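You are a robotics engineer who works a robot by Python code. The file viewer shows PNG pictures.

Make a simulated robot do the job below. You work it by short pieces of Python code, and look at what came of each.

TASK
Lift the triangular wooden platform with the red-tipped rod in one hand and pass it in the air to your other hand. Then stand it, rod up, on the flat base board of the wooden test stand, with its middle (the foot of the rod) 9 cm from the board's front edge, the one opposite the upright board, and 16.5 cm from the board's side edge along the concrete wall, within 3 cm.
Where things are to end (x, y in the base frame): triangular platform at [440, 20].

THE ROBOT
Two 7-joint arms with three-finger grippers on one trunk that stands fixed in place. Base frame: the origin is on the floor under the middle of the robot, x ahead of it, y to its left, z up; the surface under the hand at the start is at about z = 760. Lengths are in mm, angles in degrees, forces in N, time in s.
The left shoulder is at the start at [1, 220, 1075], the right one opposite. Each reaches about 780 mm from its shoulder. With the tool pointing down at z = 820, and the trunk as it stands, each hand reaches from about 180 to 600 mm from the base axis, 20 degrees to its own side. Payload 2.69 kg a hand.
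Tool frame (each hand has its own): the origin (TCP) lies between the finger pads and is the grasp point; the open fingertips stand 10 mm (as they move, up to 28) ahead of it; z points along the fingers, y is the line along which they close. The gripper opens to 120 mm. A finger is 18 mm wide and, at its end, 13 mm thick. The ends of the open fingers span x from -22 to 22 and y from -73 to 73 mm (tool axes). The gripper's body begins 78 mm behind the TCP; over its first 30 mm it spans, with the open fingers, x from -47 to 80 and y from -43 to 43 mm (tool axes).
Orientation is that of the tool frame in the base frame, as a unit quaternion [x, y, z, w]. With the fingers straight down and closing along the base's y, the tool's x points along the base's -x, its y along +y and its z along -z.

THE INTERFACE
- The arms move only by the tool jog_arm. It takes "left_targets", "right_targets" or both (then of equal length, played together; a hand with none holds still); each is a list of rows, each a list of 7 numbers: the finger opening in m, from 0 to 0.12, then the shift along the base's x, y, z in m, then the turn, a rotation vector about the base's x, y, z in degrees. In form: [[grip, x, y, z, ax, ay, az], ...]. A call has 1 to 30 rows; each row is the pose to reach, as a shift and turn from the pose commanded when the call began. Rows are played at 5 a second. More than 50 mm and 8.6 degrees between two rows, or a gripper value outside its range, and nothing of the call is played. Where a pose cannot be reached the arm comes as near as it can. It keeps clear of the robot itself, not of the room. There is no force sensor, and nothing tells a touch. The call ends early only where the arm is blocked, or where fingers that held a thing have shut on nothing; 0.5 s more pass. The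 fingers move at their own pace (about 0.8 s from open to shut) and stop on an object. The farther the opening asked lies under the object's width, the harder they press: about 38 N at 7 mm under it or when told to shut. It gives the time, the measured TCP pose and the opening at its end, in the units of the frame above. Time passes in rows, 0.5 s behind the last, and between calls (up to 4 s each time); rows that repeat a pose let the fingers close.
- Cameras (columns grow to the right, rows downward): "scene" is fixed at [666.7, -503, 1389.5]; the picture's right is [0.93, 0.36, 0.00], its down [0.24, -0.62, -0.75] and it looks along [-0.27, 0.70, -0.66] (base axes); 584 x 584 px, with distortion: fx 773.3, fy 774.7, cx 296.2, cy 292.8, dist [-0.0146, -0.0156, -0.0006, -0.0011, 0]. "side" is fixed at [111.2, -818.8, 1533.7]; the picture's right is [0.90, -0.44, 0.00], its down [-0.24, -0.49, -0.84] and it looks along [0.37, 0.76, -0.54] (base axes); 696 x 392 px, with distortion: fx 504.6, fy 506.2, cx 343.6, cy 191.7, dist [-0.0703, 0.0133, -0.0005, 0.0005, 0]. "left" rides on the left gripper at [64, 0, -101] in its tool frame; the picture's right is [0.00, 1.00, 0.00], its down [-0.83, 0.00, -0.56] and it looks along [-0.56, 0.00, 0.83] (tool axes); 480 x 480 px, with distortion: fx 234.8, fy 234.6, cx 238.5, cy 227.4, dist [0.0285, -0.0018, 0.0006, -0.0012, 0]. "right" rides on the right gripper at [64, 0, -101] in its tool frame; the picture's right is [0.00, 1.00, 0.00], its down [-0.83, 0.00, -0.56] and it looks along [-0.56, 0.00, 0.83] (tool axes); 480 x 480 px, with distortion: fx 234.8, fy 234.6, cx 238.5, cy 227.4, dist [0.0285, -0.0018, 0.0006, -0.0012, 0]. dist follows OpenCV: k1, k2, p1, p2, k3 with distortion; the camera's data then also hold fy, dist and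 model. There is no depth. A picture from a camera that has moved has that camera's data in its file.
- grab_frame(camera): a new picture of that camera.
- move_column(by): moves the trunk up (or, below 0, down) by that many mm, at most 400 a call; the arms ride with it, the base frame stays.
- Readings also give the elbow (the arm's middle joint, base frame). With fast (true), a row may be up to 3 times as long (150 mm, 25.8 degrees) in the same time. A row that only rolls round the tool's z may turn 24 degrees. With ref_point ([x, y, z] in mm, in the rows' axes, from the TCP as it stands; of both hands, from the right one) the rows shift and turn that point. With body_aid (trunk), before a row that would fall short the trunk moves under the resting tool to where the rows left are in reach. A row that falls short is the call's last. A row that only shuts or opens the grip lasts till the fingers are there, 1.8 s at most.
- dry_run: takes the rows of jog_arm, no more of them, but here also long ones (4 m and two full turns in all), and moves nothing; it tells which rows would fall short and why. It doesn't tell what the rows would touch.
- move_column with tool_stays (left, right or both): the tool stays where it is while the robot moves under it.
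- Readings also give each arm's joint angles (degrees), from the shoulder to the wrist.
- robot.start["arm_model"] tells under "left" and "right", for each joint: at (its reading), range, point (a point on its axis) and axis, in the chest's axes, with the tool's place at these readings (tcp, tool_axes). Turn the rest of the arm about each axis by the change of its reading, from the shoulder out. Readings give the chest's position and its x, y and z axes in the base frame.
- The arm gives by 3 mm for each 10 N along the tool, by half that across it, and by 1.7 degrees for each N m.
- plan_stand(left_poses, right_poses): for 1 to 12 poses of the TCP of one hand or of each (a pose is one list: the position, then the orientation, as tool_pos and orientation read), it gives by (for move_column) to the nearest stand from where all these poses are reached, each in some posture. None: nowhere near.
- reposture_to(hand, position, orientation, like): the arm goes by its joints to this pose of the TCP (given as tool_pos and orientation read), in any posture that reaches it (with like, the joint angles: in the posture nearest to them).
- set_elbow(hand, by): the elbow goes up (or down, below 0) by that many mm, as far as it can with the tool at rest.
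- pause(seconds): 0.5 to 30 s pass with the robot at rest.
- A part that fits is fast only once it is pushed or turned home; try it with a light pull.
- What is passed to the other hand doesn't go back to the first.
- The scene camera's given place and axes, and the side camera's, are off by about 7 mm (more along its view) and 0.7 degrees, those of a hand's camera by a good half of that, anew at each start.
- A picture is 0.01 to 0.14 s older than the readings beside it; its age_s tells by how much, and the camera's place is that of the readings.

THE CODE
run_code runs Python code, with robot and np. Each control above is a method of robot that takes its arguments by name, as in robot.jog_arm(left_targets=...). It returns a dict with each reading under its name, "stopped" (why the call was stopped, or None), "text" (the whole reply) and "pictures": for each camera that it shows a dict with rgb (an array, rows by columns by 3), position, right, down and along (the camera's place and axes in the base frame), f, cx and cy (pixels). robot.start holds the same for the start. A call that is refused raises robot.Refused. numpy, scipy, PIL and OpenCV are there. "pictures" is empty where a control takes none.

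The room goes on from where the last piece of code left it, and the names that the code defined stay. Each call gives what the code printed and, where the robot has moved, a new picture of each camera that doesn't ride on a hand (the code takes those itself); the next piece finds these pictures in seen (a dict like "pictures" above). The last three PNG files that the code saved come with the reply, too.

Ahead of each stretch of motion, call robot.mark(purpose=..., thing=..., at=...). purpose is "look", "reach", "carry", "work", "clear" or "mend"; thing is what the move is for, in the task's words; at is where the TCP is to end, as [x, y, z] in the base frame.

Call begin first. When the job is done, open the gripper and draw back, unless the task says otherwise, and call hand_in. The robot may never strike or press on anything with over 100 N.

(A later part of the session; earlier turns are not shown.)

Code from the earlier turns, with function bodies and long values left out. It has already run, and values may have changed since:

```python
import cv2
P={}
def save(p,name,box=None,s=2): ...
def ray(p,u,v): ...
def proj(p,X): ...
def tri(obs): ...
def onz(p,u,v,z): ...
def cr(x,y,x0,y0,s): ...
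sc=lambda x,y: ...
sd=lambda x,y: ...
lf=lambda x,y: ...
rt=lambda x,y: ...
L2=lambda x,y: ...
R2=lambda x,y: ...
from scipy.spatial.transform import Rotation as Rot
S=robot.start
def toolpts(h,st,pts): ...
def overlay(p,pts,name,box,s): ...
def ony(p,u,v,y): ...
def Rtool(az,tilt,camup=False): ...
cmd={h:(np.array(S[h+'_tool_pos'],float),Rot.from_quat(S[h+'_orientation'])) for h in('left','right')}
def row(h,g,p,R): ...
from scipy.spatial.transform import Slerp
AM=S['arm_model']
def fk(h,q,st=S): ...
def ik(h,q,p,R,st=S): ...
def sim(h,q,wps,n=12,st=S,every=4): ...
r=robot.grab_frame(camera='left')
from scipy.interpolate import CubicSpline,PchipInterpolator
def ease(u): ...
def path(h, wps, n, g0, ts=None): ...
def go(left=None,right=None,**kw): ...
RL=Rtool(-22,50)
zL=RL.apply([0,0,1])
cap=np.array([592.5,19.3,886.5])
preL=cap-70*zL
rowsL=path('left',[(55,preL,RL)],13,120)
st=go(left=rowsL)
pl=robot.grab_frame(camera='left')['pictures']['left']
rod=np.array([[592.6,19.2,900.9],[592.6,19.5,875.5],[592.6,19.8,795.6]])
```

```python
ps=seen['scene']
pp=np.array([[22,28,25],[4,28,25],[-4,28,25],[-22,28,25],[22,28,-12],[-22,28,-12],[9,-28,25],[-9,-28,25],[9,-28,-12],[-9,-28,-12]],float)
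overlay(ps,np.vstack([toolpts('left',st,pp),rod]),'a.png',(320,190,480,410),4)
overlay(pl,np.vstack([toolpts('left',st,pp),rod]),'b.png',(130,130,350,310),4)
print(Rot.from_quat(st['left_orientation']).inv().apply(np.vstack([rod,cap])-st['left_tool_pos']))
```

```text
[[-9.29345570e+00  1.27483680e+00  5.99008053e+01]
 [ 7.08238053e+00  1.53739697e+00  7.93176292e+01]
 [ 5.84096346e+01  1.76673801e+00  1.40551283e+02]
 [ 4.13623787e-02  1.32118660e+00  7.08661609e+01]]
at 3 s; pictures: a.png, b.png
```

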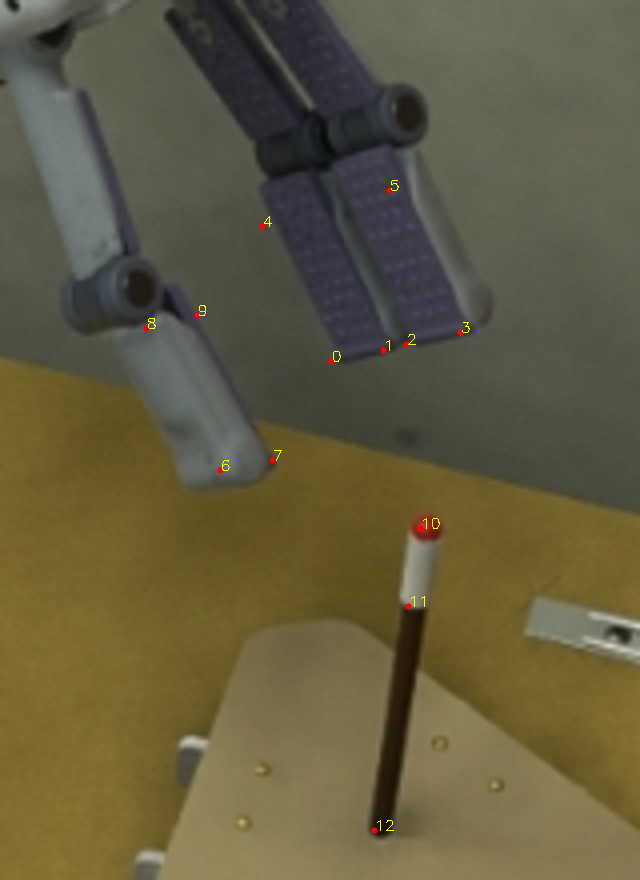

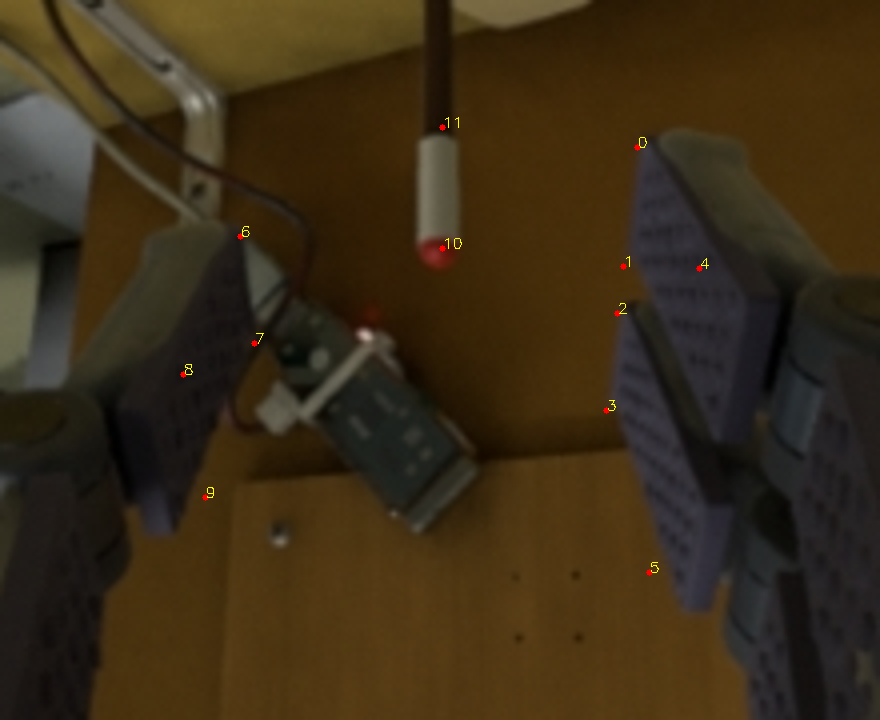

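```python
gL=cap+[0,0,0.3]-10.5*zL+RL.apply([0,0.7,0])
rows=path('left',[(32,gL,RL)],7,55)
rows+= [[0.0]+rows[-1][1:]]
st=go(left=rows)
pl=robot.grab_frame(camera='left')['pictures']['left']
overlay(pl,rod,'a.png',(0,0,480,480),2)
ps=robot.grab_frame(camera='scene')['pictures']['scene']
save(ps,'b.png',(320,240,520,480),4)
```

```text
left max step 0.0126 0.0
clock: 5.7
left_tool_pos: [585.3, 24.6, 893.3]
left_orientation: [0.18, 0.921, -0.068, 0.338]
left_gripper_width: 6.2
left_joint angles: [132.2, -9.3, 16.9, 76.8, -22.0, -8.6, 12.6]
left_elbow: [248.7, 164.0, 1217.0]
right_tool_pos: [376.6, -152.6, 1064.6]
right_orientation: [0.001, 1.0, 0.001, -0.001]
right_gripper_width: 120.1
right_joint angles: [147.5, 29.2, 58.5, 90.6, -47.7, -88.9, 48.6]
right_elbow: [182.2, -341.0, 1270.2]
left joints allow a turn about the tool's z of: [220.0, -160.0]
trunk travel left (down, up): [-438.0, 0.0]
chest position: [-20.0, 0.0, 1078.5]
chest axes: [[0.9923, 0.0, -0.1237], [0.0, 1.0, 0.0], [0.1237, 0.0, 0.9923]]
at 6 s; pictures: scene, side, a.png, b.png
```

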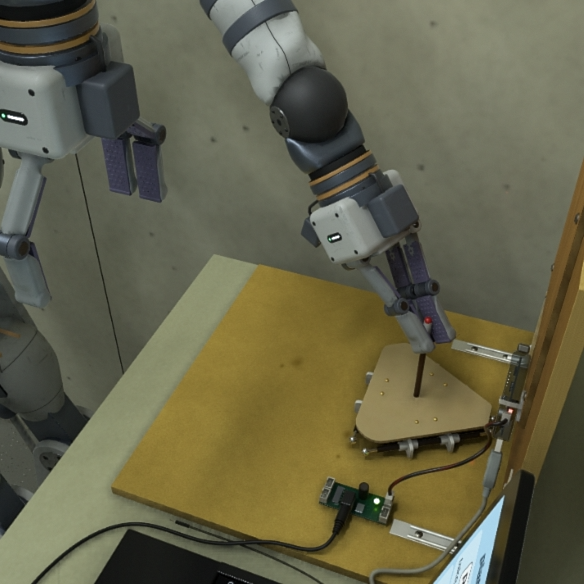

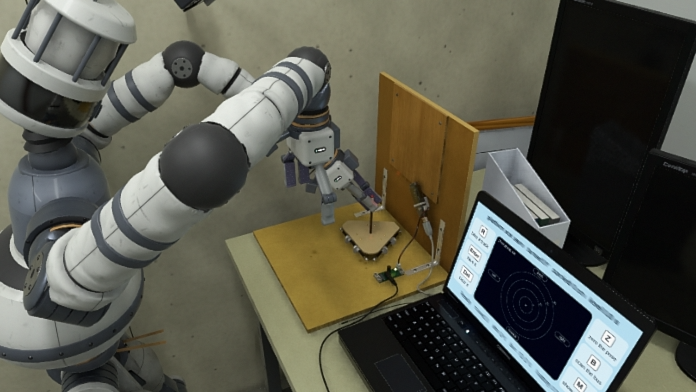

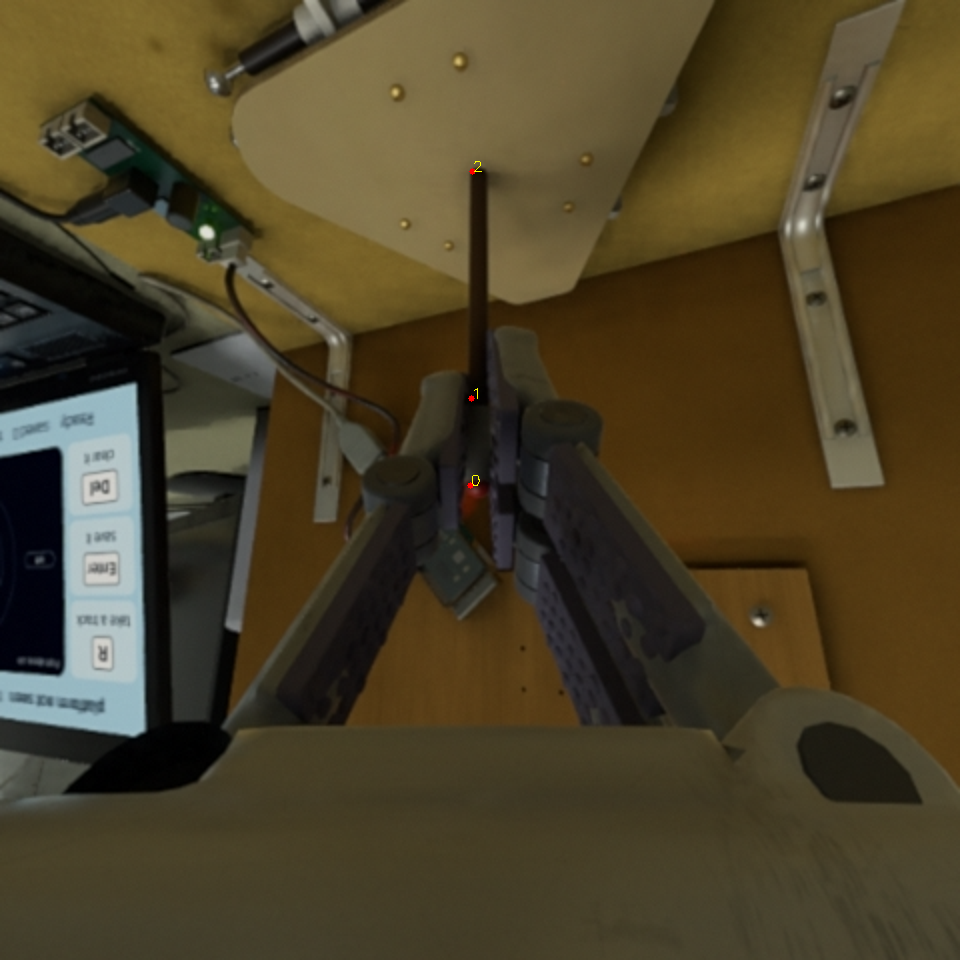

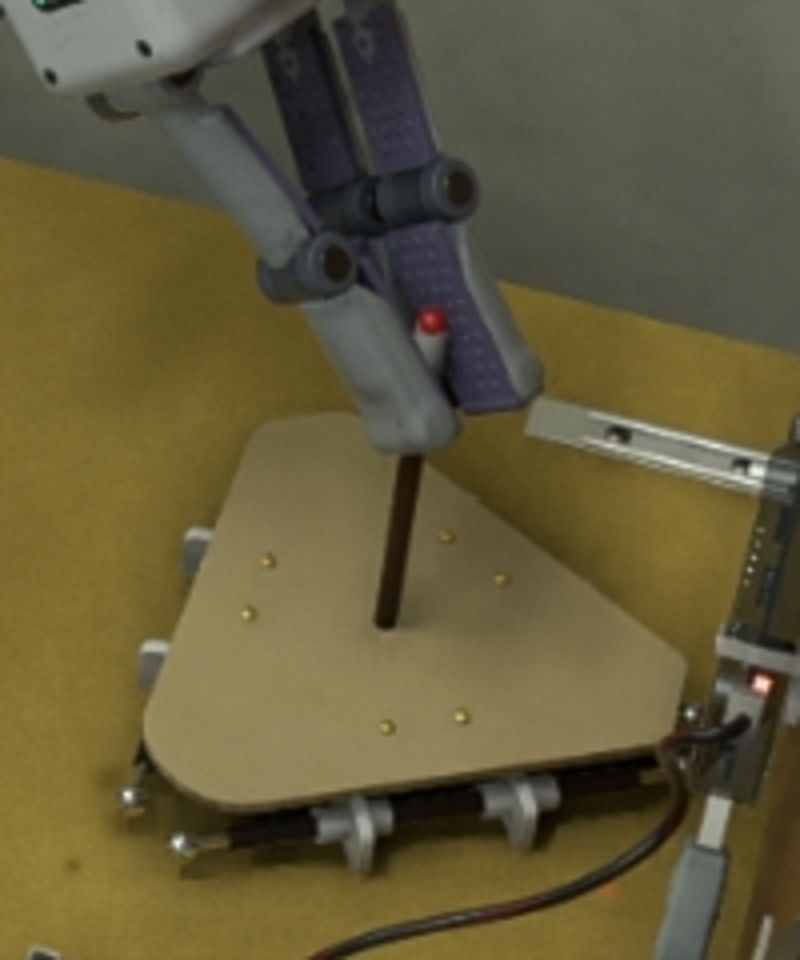

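```python
stG=st;plG=pl
passL=gL+[-95,-8,85]
rows=path('left',[(0,gL+[-5,0,22],RL),(0,passL,RL)],12,0)
d=robot.dry_run(left_targets=rows)['text'];print(d)
assert 'every row is in reach' in d
robot.mark(purpose='carry',thing='triangular wooden platform',at=passL.round().tolist())
st=go(left=rows)
pl=robot.grab_frame(camera='left')['pictures']['left']
save(pl,'a.png')
ps=robot.grab_frame(camera='scene')['pictures']['scene']
save(ps,'b.png',(240,150,440,400),4)
pr=robot.grab_frame(camera='right')['pictures']['right']
save(pr,'c.png')
```

```text
left max step 0.0168 0.0
every row is in reach
clock: 8.5
left_tool_pos: [488.0, 13.5, 979.3]
left_orientation: [0.18, 0.922, -0.066, 0.336]
left_gripper_width: 6.2
left_joint angles: [158.2, -10.5, 21.3, 102.7, -17.4, -7.0, 17.4]
left_elbow: [164.4, 157.5, 1311.5]
right_tool_pos: [376.5, -152.7, 1064.5]
right_orientation: [0.001, 1.0, 0.001, -0.001]
right_gripper_width: 120.1
right_joint angles: [147.5, 29.2, 58.5, 90.5, -47.7, -88.9, 48.6]
right_elbow: [182.2, -341.0, 1270.2]
left joints allow a turn about the tool's z of: [240.0, -170.0]
trunk travel left (down, up): [-438.0, 0.0]
chest position: [-20.0, -0.1, 1078.5]
chest axes: [[0.9923, 0.0, -0.1235], [0.0, 1.0, 0.0001], [0.1235, -0.0001, 0.9923]]
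at 9 s; pictures: scene, side, a.png, b.png, c.png
```

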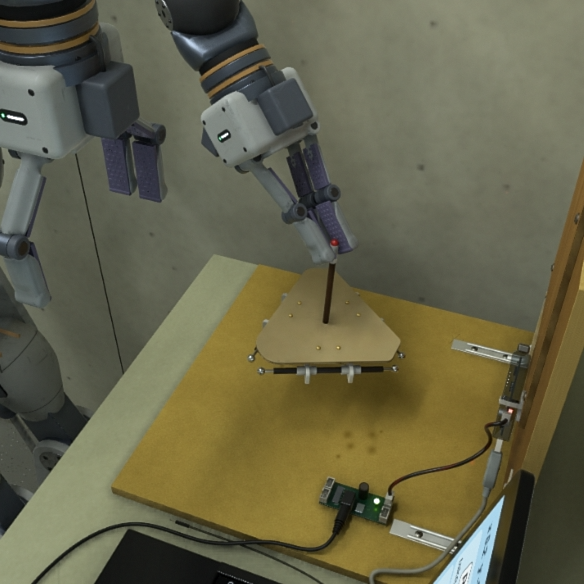

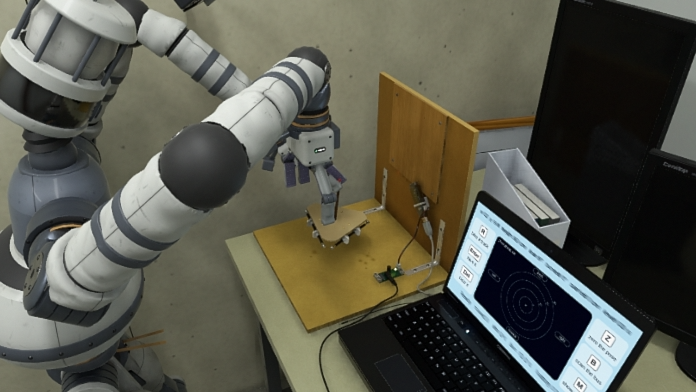

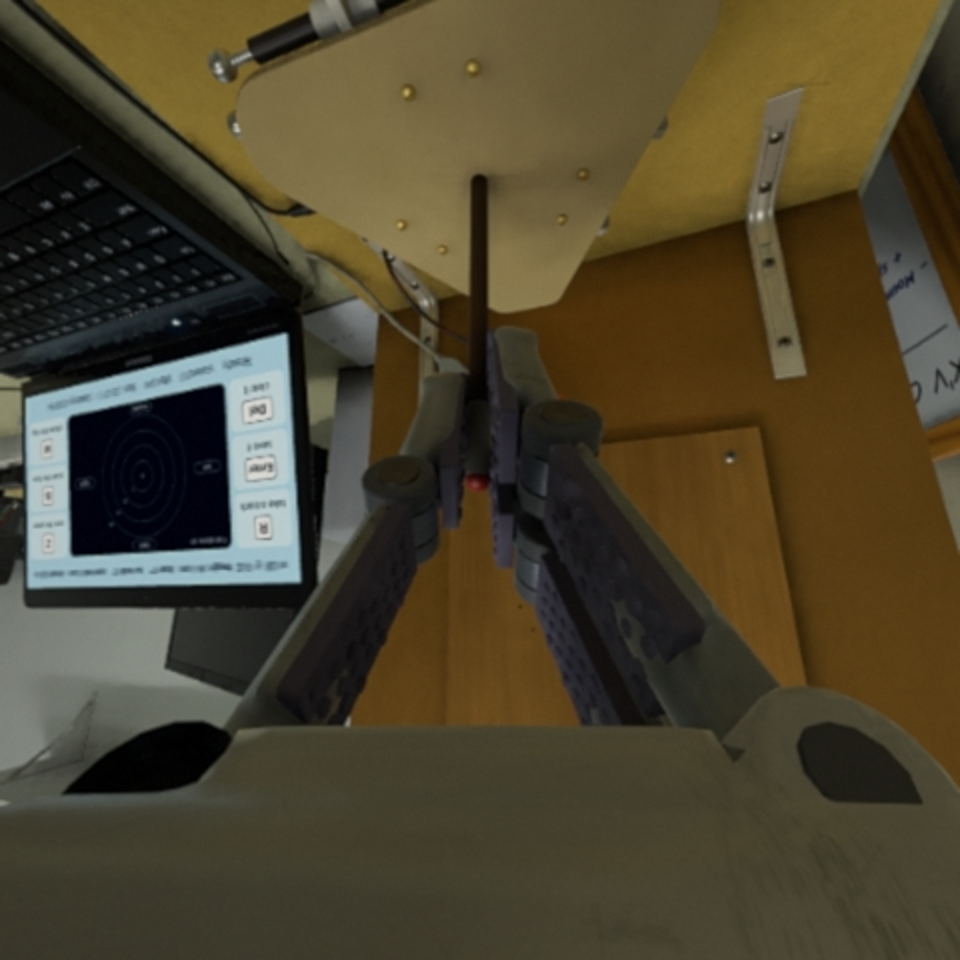

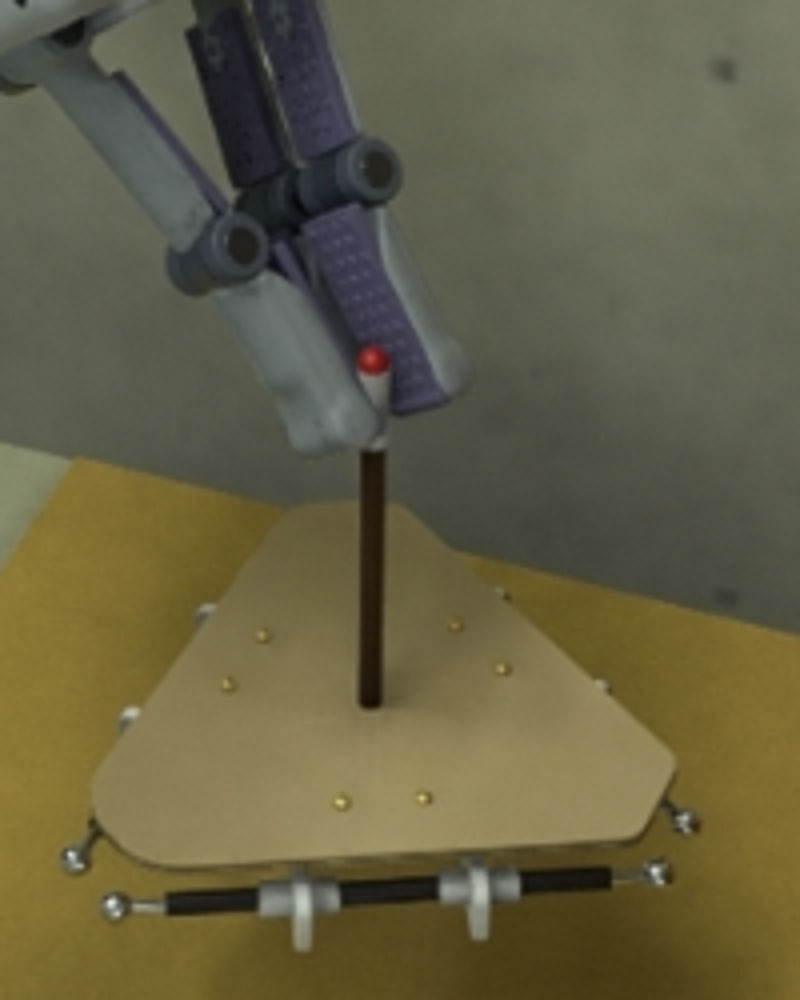

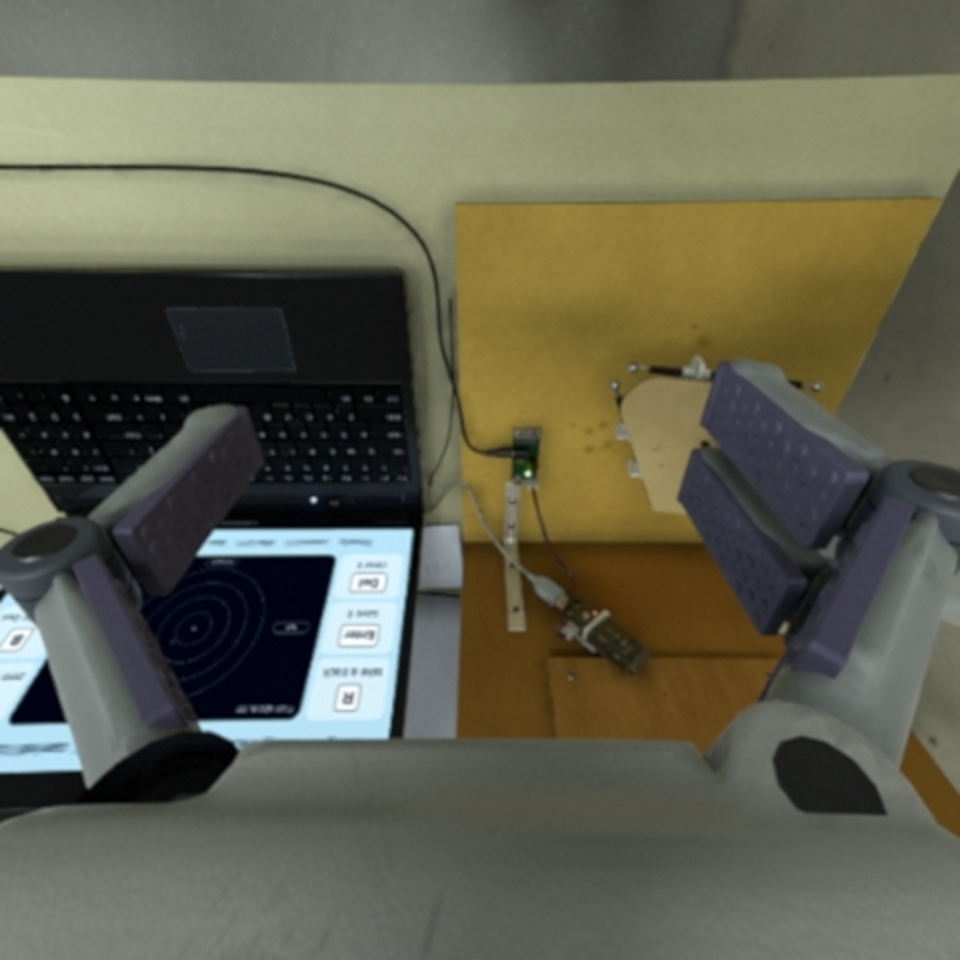

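```python
def redc(p,box):
    a=p['rgb'][box[1]:box[3],box[0]:box[2]].astype(float);w=np.clip(a[...,0]-1.6*np.maximum(a[...,1],a[...,2])-5,0,None)
    yy,xx=np.mgrid[box[1]:box[3],box[0]:box[2]];return (w*xx).sum()/w.sum(),(w*yy).sum()/w.sum()
ps2=robot.grab_frame(camera='scene')['pictures']['scene'];pl2=robot.grab_frame(camera='left')['pictures']['left']
for p in(ps,seen['scene'],ps2):print(redc(p,(320,225,350,260)))
for p in(plG,pl,pl2):print(redc(p,(228,230,250,250)))
tip=tri([(ps2,*redc(ps2,(320,225,350,260))),(pl2,*redc(pl2,(228,230,250,250)))]);print('tip',tip)
foot=tri([(ps,*cr(370,703,240,150,4)),(pl,*cr(479,180,0,0,2)),(pr,*cr(704,444,0,0,2))]);print('foot',foot)
print(Rot.from_quat(st['left_orientation']).inv().apply(np.array([tip[0],foot[0]])-st['left_tool_pos']))
save(np.hstack([plG['rgb'][150:290,190:290],pl2['rgb'][150:290,190:290]]).astype(float).__mul__(1.8).clip(0,255).astype(np.uint8),'a.png',s=5)
save(ps2,'b.png',(280,190,380,290),8)
```

```text
(np.float64(332.8799169454378), np.float64(239.74460722113278))
(np.float64(334.2053329530872), np.float64(242.296306858691))
(np.float64(334.1879407108937), np.float64(242.27759389840267))
(np.float64(237.02421850820184), np.float64(245.37333642835043))
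(np.float64(238.2189949285385), np.float64(241.1473029045643))
(np.float64(238.1671891327064), np.float64(230.5721003134796))
tip (array([506.9,   7. , 978.1]), [0.4, 0.4])
foot (array([502.6,  11.9, 874.1]), [3.9, 5.0, 7.1])
[[-14.50382981   1.09226596  13.76030072]
 [ 56.88119424   4.09096161  89.61335713]]
at 9 s; pictures: a.png, b.png
```

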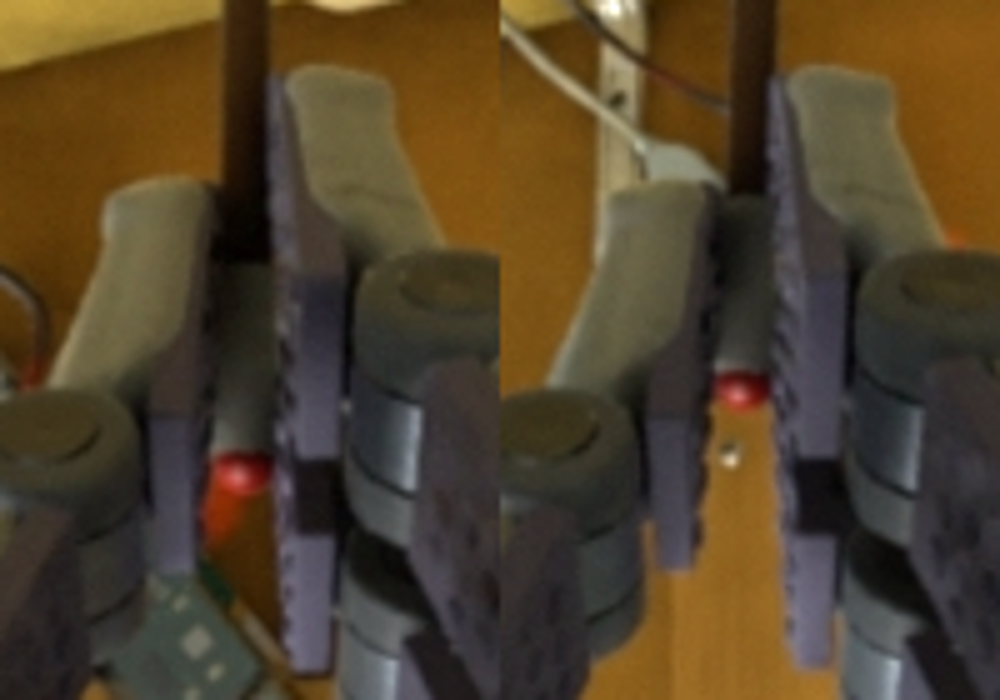

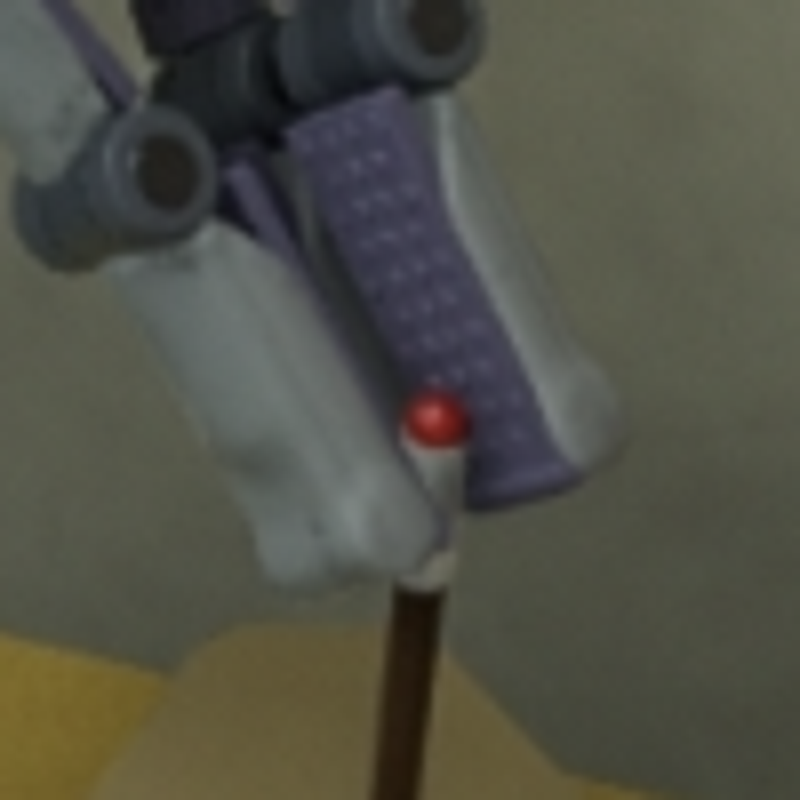

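```python
Q={c:robot.grab_frame(camera=c)['pictures'][c] for c in('scene','left','right','side')}
print(redc(Q['scene'],(320,225,350,260)),redc(Q['left'],(228,218,250,240)),redc(pl2,(228,218,250,240)),[p['age_s'] for p in(pl,ps,pr,ps2,pl2,Q['left'])])
print(pl['position'],pl2['position'],pl['along'],pl2['along'])
save(np.hstack([pl['rgb'][0:300,90:380],Q['left']['rgb'][0:300,90:380]]).astype(float).__mul__(1.5).clip(0,255).astype(np.uint8),'a.png',s=2.5)
save(Q['scene'],'b.png',(240,150,440,400),4)
save(Q['right'],'c.png',(290,160,430,280),7)
```

```text
(np.float64(334.2215180960428), np.float64(242.306294888044)) (np.float64(238.07604679802952), np.float64(228.1186884236453)) (np.float64(238.12537718768857), np.float64(228.12733856366927)) [0.072, 0.079, 0.062, 0.077, 0.092, 0.092]
[ 383.    57.9 1015.6] [ 383.2   58.1 1015.5] [ 0.8885 -0.3634 -0.2801] [ 0.8885 -0.3634 -0.28  ]
at 9 s; pictures: a.png, b.png, c.png
```

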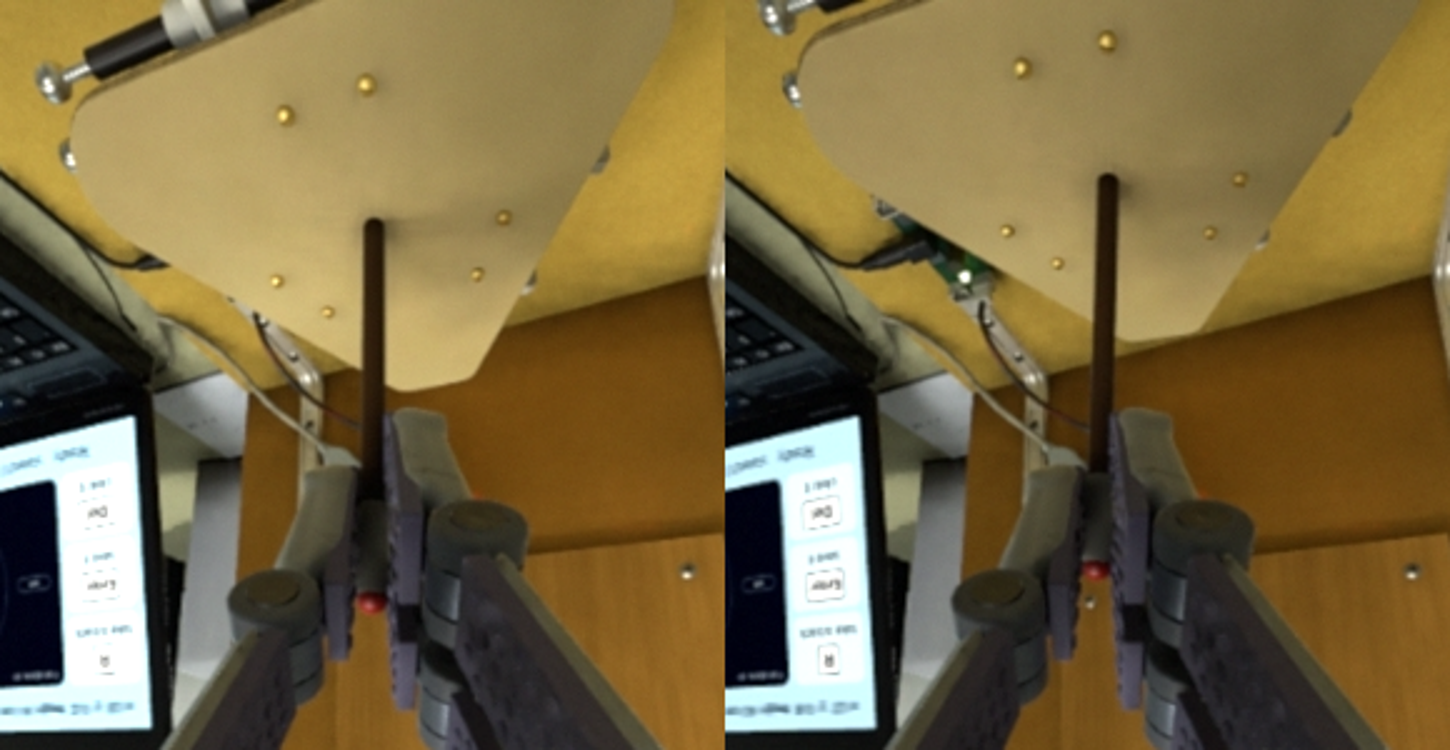

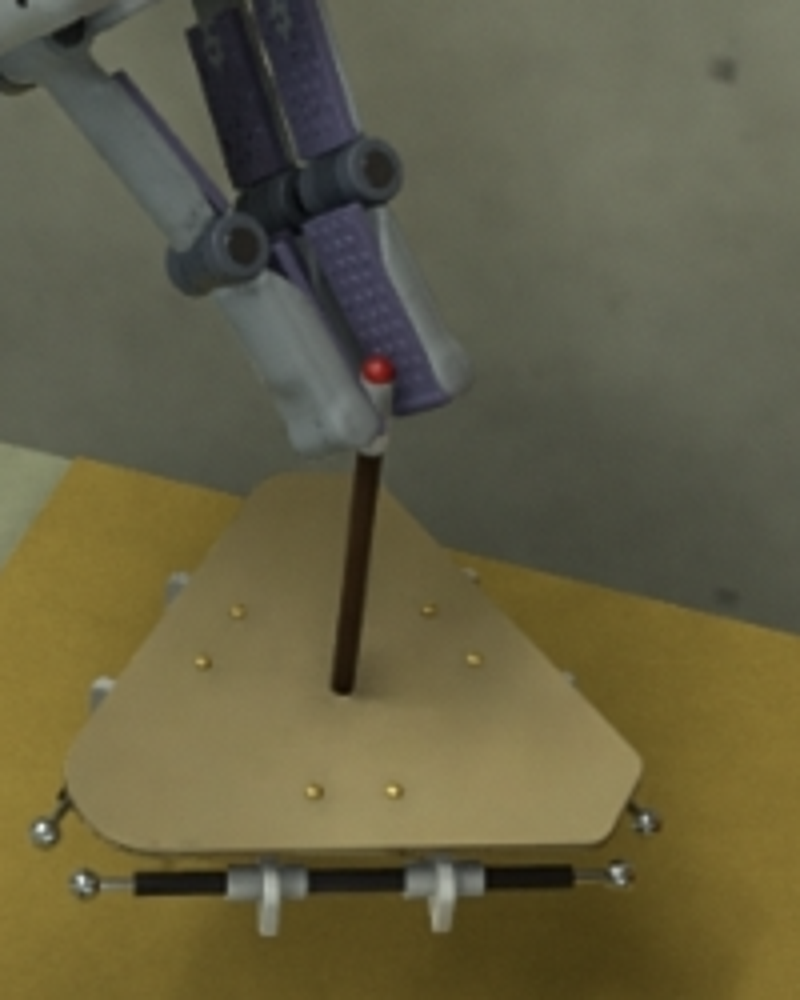

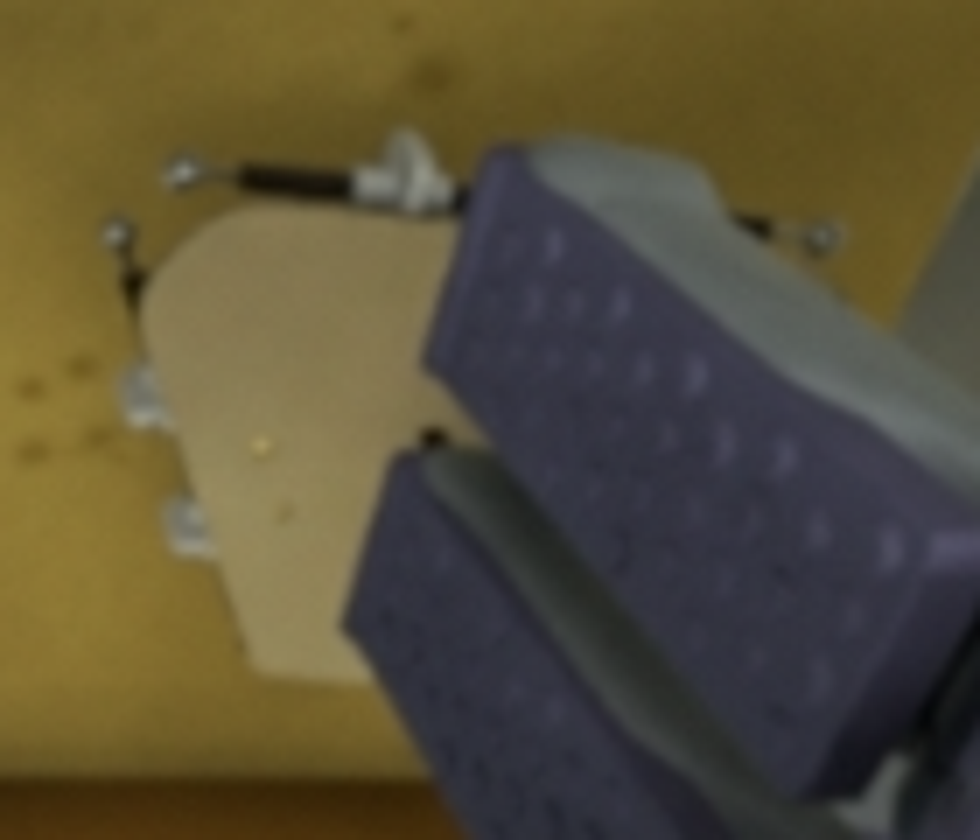

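```python
from scipy.optimize import least_squares
f0=onz(*sc(380,431),795.6)
scr=np.array([onz(*sc(x,y),796.5) for x,y in[(243,423),(262,369),(440,344),(496,384),(458,523),(382,535)]])
scr[:,:2]-=scr[:,:2].mean(0);scr[:,2]=0.9;print(scr)
M=np.vstack([scr,[0,0,105.3]])
def pnp(obs,x0):
    def res(x):
        X=Rot.from_rotvec(x[3:],degrees=True).apply(M)+x[:3]
        return np.concatenate([(proj(p,X[idx])-np.array(uv)).ravel() for p,idx,uv in obs])
    s=least_squares(res,x0);return s.x,np.abs(s.fun).max()
A=list(range(7))
o1=(plG,A,[cr(x,y,0,0,2) for x,y in[(397,92),(460,61),(586,159),(569,207),(448,245),(405,224),(477,489)]])
o2=(pl,A,[cr(x,y,0,0,2) for x,y in[(408,92),(473,68),(583,174),(562,219),(442,250),(402,225),(477,481)]])
o3=(ps,A,[cr(x,y,240,150,4) for x,y in[(229,684),(263,635),(456,624),(503,668),(424,798),(342,802),(373,360)]])
o4=(Q['left'],A,[cr(x-725,y,90,0,2.5) for x,y in[(1022,68),(1107,41),(1240,179),(1210,233),(1058,263),(1007,231),(1096,569)]])
o5=(Q['scene'],A,[cr(x,y,240,150,4) for x,y in[(203,661),(238,611),(429,610),(474,659),(394,791),(314,791),(378,370)]])
for nm,o,s_ in[('grasp',[o1],stG),('8.5',[o2],st),('8.7 scene',[o3],st),('now L',[o4],st),('now S',[o5],st),('now',[o4,o5],st)]:
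    x,e=pnp(o,np.r_[np.array(s_['left_tool_pos'])-[0,0,100],0,0,0]);t=Rot.from_rotvec(x[3:],degrees=True).apply(M[6])+x[:3]
    print(nm,x.round(1),round(e,1),'tip in tool',Rot.from_quat(s_['left_orientation']).inv().apply(t-s_['left_tool_pos']).round(1))
```

```text
[[-32.7  -10.75   0.9 ]
 [-33.3    8.55   0.9 ]
 [  7.4   33.35   0.9 ]
 [ 24.    24.95   0.9 ]
 [ 25.5  -22.95   0.9 ]
 [  9.1  -33.15   0.9 ]]
grasp [ 5.936e+02  2.170e+01  7.965e+02  4.000e-01  0.000e+00 -2.000e-01] 0.5 tip in tool [-12.4  -0.3  -0.6]
8.5 [ 5.010e+02  1.050e+01  8.817e+02 -3.000e-01 -2.300e+00 -5.100e+00] 0.5 tip in tool [-11.8   1.2   0. ]
8.7 scene [ 5.061e+02  1.210e+01  8.731e+02  1.600e+00 -7.000e-01 -7.300e+00] 0.3 tip in tool [-12.4   2.3  11.7]
now L [497.4  14.8 872.2   3.5   4.4  -6.7] 0.5 tip in tool [-12.3   1.4  13.3]
now S [497.4  17.  870.7   3.6   4.8  -7.4] 0.3 tip in tool [-11.1   3.4  14.4]
now [497.6  14.9 872.2   3.5   4.7  -6.8] 0.8 tip in tool [-12.7   1.6  13.8]
at 9 s; pictures: none, as the robot has not moved
```

```python
def shift(a,b,box):
    g=lambda p:cv2.cvtColor(p['rgb'],cv2.COLOR_RGB2GRAY)[box[1]:box[3],box[0]:box[2]].astype(np.float32)
    W=np.eye(2,3,dtype=np.float32);cv2.findTransformECC(g(a),g(b),W,cv2.MOTION_TRANSLATION,(3,100,1e-5),None,3);return W[:,2].round(2)
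st=robot.pause(seconds=0.5);print(st['clock'],st['left_gripper_width'])
p=robot.grab_frame(camera='left')['pictures']['left'];q=robot.grab_frame(camera='scene')['pictures']['scene']
print(redc(p,(228,218,250,240)),shift(Q['left'],p,(190,5,310,115)),redc(q,(320,225,350,260)),shift(Q['scene'],q,(245,340,405,390)))
```

```text
9.8 6.9
(np.float64(238.05252430228913), np.float64(228.04154907494512)) [-0.01  0.42] (np.float64(334.17574257425747), np.float64(242.2238723872387)) [0.15 0.12]
at 10 s; pictures: scene, side
```

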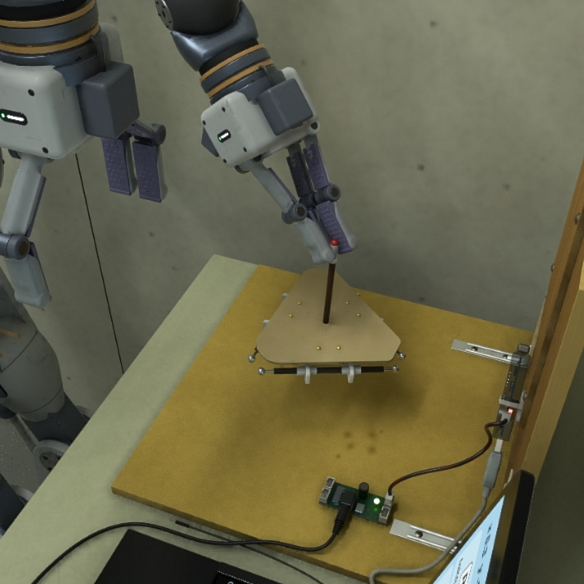

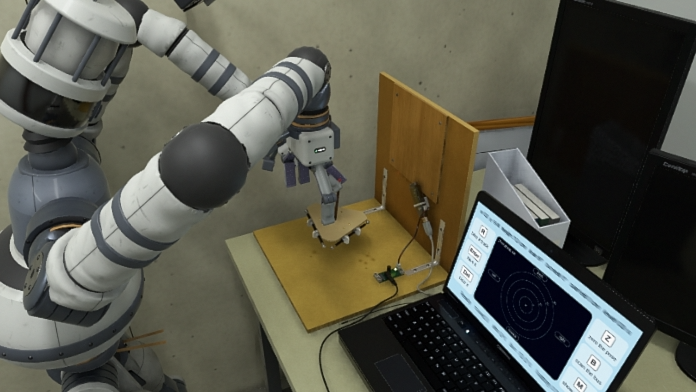

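```python
def ease(u,a=.2):
    u=np.asarray(u,float);v=1/(1-a)
    return np.where(u<a,v*u*u/(2*a),np.where(u>1-a,1-v*(1-u)**2/(2*a),v*(u-a/2)))
from scipy.spatial import cKDTree
def box(x,y,z,s=4):
    g=[np.linspace(a,b,max(2,int((b-a)/s)+1)) for a,b in(x,y,z)];return np.stack(np.meshgrid(*g),-1).reshape(-1,3)
def hand(g):
    w=g/2;o=[box((-22,22),(w,w+14),(-22,28),2),box((-9,9),(-w-14,-w),(-22,28),2),box((-25,25),(w,w+20),(-38,-20)),box((-12,12),(-w-20,-w),(-38,-20))]
    for t in np.linspace(0,1,10):
        y=w+(22-w)*t;z=-38-42*t;o+=[box((-23,23),(y,y+20),(z-2,z+2)),box((-10,10),(-y-20,-y),(z-2,z+2))]
    return np.vstack(o+[box((-55,35),(-45,45),(-140,-78),8),box((50,92),(-16,16),(-135,-92),8),box((-45,45),(-45,45),(-265,-140),10)])
Ro=Rot.from_rotvec([3.2,4.2,0],degrees=True);foot=np.array([498.3,14.6,872.2])
RR=Ro*Rtool(72,12,True);zR=RR.apply([0,0,1]);cross=foot+Ro.apply([0,0,34])
preR=cross-70*zR;gR=cross-3*zR
rowsR=path('right',[(55,cross-135*zR+[-10,0,22],Slerp([0,1],Rot.concatenate([cmd['right'][1],RR]))(.85)),(45,preR,RR)],21,120,ts=[.8,1])
LH=cKDTree(toolpts('left',st,hand(7)))
pl_=box((-85,85),(-85,85),(-26,0));pl_=pl_[np.hypot(pl_[:,0],pl_[:,1])<85];PL=cKDTree(Ro.apply(pl_)+foot)
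q=np.array(st['right_joint angles'])
for r_ in rowsR+[row('right',30,gR,RR),row('right',6,gR,RR)]:
    R=Rot.from_rotvec(r_[4:],degrees=True)*cmd['right'][1];p_=cmd['right'][0]+1000*np.array(r_[1:4]);H=R.apply(hand(r_[0]*1000))+p_
    q=ik('right',q,p_,R)
    print(p_.round(),'L',LH.query(H)[0].min().round(),'plate',PL.query(H)[0].min().round(),'maxx',H[:,0].max().round(),'minz',H[:,2].min().round(),q.round())
print(robot.dry_run(right_targets=rowsR+[row('right',35,cross-35*zR,RR),row('right',30,gR,RR),row('right',0,gR,RR)])['text'])
print('laptop',tri([(P['scene'],533,471),(P['side'],481,191)]))
```

```text
right max step 0.0209 9.3
[ 377. -153. 1064.] L 68.0 plate 171.0 maxx 434.0 minz 1035.0 [147.  29.  58.  90. -47. -89.  49.]
[ 378. -153. 1061.] L 69.0 plate 170.0 maxx 441.0 minz 1029.0 [146.  30.  58.  88. -46. -89.  50.]
[ 380. -152. 1057.] L 71.0 plate 168.0 maxx 452.0 minz 1021.0 [144.  31.  58.  87. -43. -88.  52.]
[ 384. -152. 1051.] L 74.0 plate 164.0 maxx 470.0 minz 1011.0 [142.  32.  57.  84. -40. -88.  54.]
[ 388. -151. 1043.] L 77.0 plate 159.0 maxx 489.0 minz 1000.0 [140.  34.  57.  82. -36. -86.  57.]
[ 393. -150. 1035.] L 74.0 plate 153.0 maxx 503.0 minz 990.0 [137.  36.  57.  81. -32. -85.  60.]
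[ 398. -148. 1027.] L 72.0 plate 146.0 maxx 513.0 minz 981.0 [135.  38.  56.  80. -29. -82.  63.]
[ 403. -145. 1019.] L 72.0 plate 139.0 maxx 519.0 minz 974.0 [132.  40.  56.  80. -25. -80.  66.]
[ 409. -143. 1010.] L 74.0 plate 130.0 maxx 521.0 minz 967.0 [129.  42.  56.  80. -22. -76.  68.]
[ 415. -140. 1002.] L 78.0 plate 121.0 maxx 520.0 minz 961.0 [127.  44.  56.  81. -18. -73.  70.]
[ 421. -136.  993.] L 82.0 plate 112.0 maxx 515.0 minz 955.0 [124.  46.  56.  82. -15. -69.  72.]
[ 428. -132.  984.] L 80.0 plate 101.0 maxx 509.0 minz 949.0 [121.  47.  56.  83. -12. -65.  73.]
[ 434. -128.  975.] L 80.0 plate 91.0 maxx 500.0 minz 944.0 [119.  49.  57.  84.  -8. -60.  74.]
[ 441. -123.  966.] L 79.0 plate 80.0 maxx 495.0 minz 939.0 [115.  50.  58.  85.  -5. -56.  75.]
[ 448. -117.  957.] L 75.0 plate 70.0 maxx 497.0 minz 928.0 [112.  51.  59.  86.  -1. -51.  75.]
[ 455. -110.  948.] L 70.0 plate 58.0 maxx 500.0 minz 916.0 [109.  52.  60.  88.   3. -47.  74.]
[463. -95. 938.] L 58.0 plate 43.0 maxx 508.0 minz 904.0 [104.  51.  63.  89.   7. -41.  73.]
[471. -77. 929.] L 44.0 plate 33.0 maxx 516.0 minz 892.0 [100.  49.  65.  90.  11. -36.  72.]
[476. -64. 923.] L 38.0 plate 27.0 maxx 522.0 minz 882.0 [ 97.  48.  68.  90.  14. -33.  70.]
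[480. -56. 920.] L 36.0 plate 23.0 maxx 525.0 minz 876.0 [ 95.  47.  69.  90.  16. -31.  69.]
[481. -53. 918.] L 36.0 plate 21.0 maxx 526.0 minz 874.0 [ 95.  47.  70.  90.  16. -30.  69.]
[500.  10. 907.] L 26.0 plate 7.0 maxx 538.0 minz 863.0 [ 91.  36.  73.  83.  18. -25.  68.]
[500.  10. 907.] L 19.0 plate 7.0 maxx 527.0 minz 863.0 [ 91.  36.  73.  83.  18. -25.  68.]
every row is in reach
laptop (array([ 699.5, -208.1, 1019. ]), [1.3, 1.3])
at 10 s; pictures: scene, side
```

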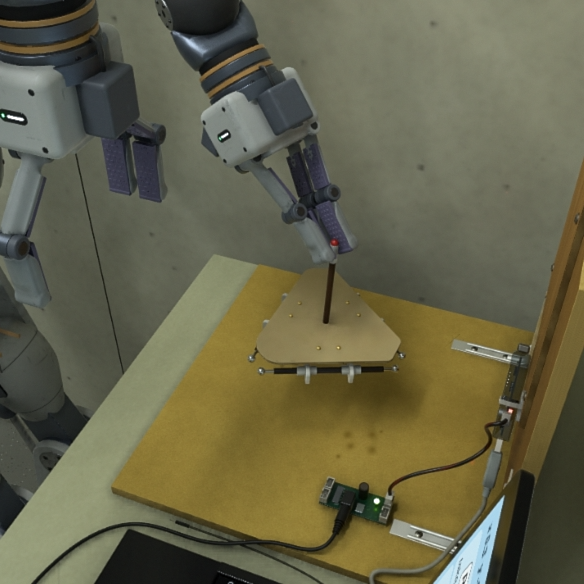

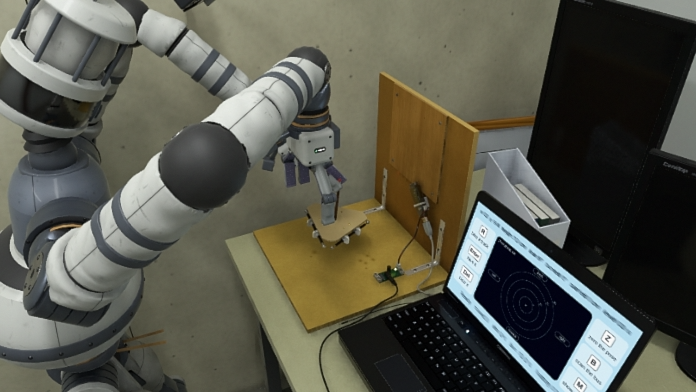

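```python
cross=foot+Ro.apply([0,0,37]);preR=cross-70*zR;gR=cross-3*zR
rowsR=path('right',[(55,cross-135*zR+[-10,0,22],Slerp([0,1],Rot.concatenate([cmd['right'][1],RR]))(.85)),(45,preR,RR)],23,120,ts=[.81,1])
robot.mark(purpose='reach',thing='triangular wooden platform (rod, from the other hand)',at=gR.round().tolist())
st=go(right=rowsR)
Q2={c:robot.grab_frame(camera=c)['pictures'][c] for c in('left','right','scene')}
print(redc(Q2['left'],(228,218,250,240)),shift(Q['left'],Q2['left'],(190,5,310,115)))
save(Q2['left'],'a.png');save(Q2['right'],'b.png');save(Q2['scene'],'c.png',(220,190,440,440),4)
```

```text
right max step 0.0204 8.1
clock: 14.7
left_tool_pos: [488.3, 13.8, 979.2]
left_orientation: [0.18, 0.922, -0.066, 0.336]
left_gripper_width: 6.9
left_joint angles: [158.3, -10.5, 21.3, 102.7, -17.4, -7.0, 17.4]
left_elbow: [164.4, 157.5, 1311.5]
right_tool_pos: [479.1, -54.9, 922.4]
right_orientation: [0.637, 0.429, 0.499, -0.401]
right_gripper_width: 46.6
right_joint angles: [95.8, 47.6, 69.5, 91.5, 15.9, -29.4, 69.5]
right_elbow: [216.3, -417.3, 1060.8]
right joints allow a turn about the tool's z of: [130.0, -300.0]
trunk travel left (down, up): [-438.0, 0.0]
chest position: [-19.6, 0.1, 1078.3]
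chest axes: [[0.9921, 0.0, -0.1253], [0.0, 1.0, -0.0001], [0.1253, 0.0001, 0.9921]]
(np.float64(238.12556188192988), np.float64(228.01408450704227)) [0.06 0.36]
at 15 s; pictures: scene, side, a.png, b.png, c.png
```

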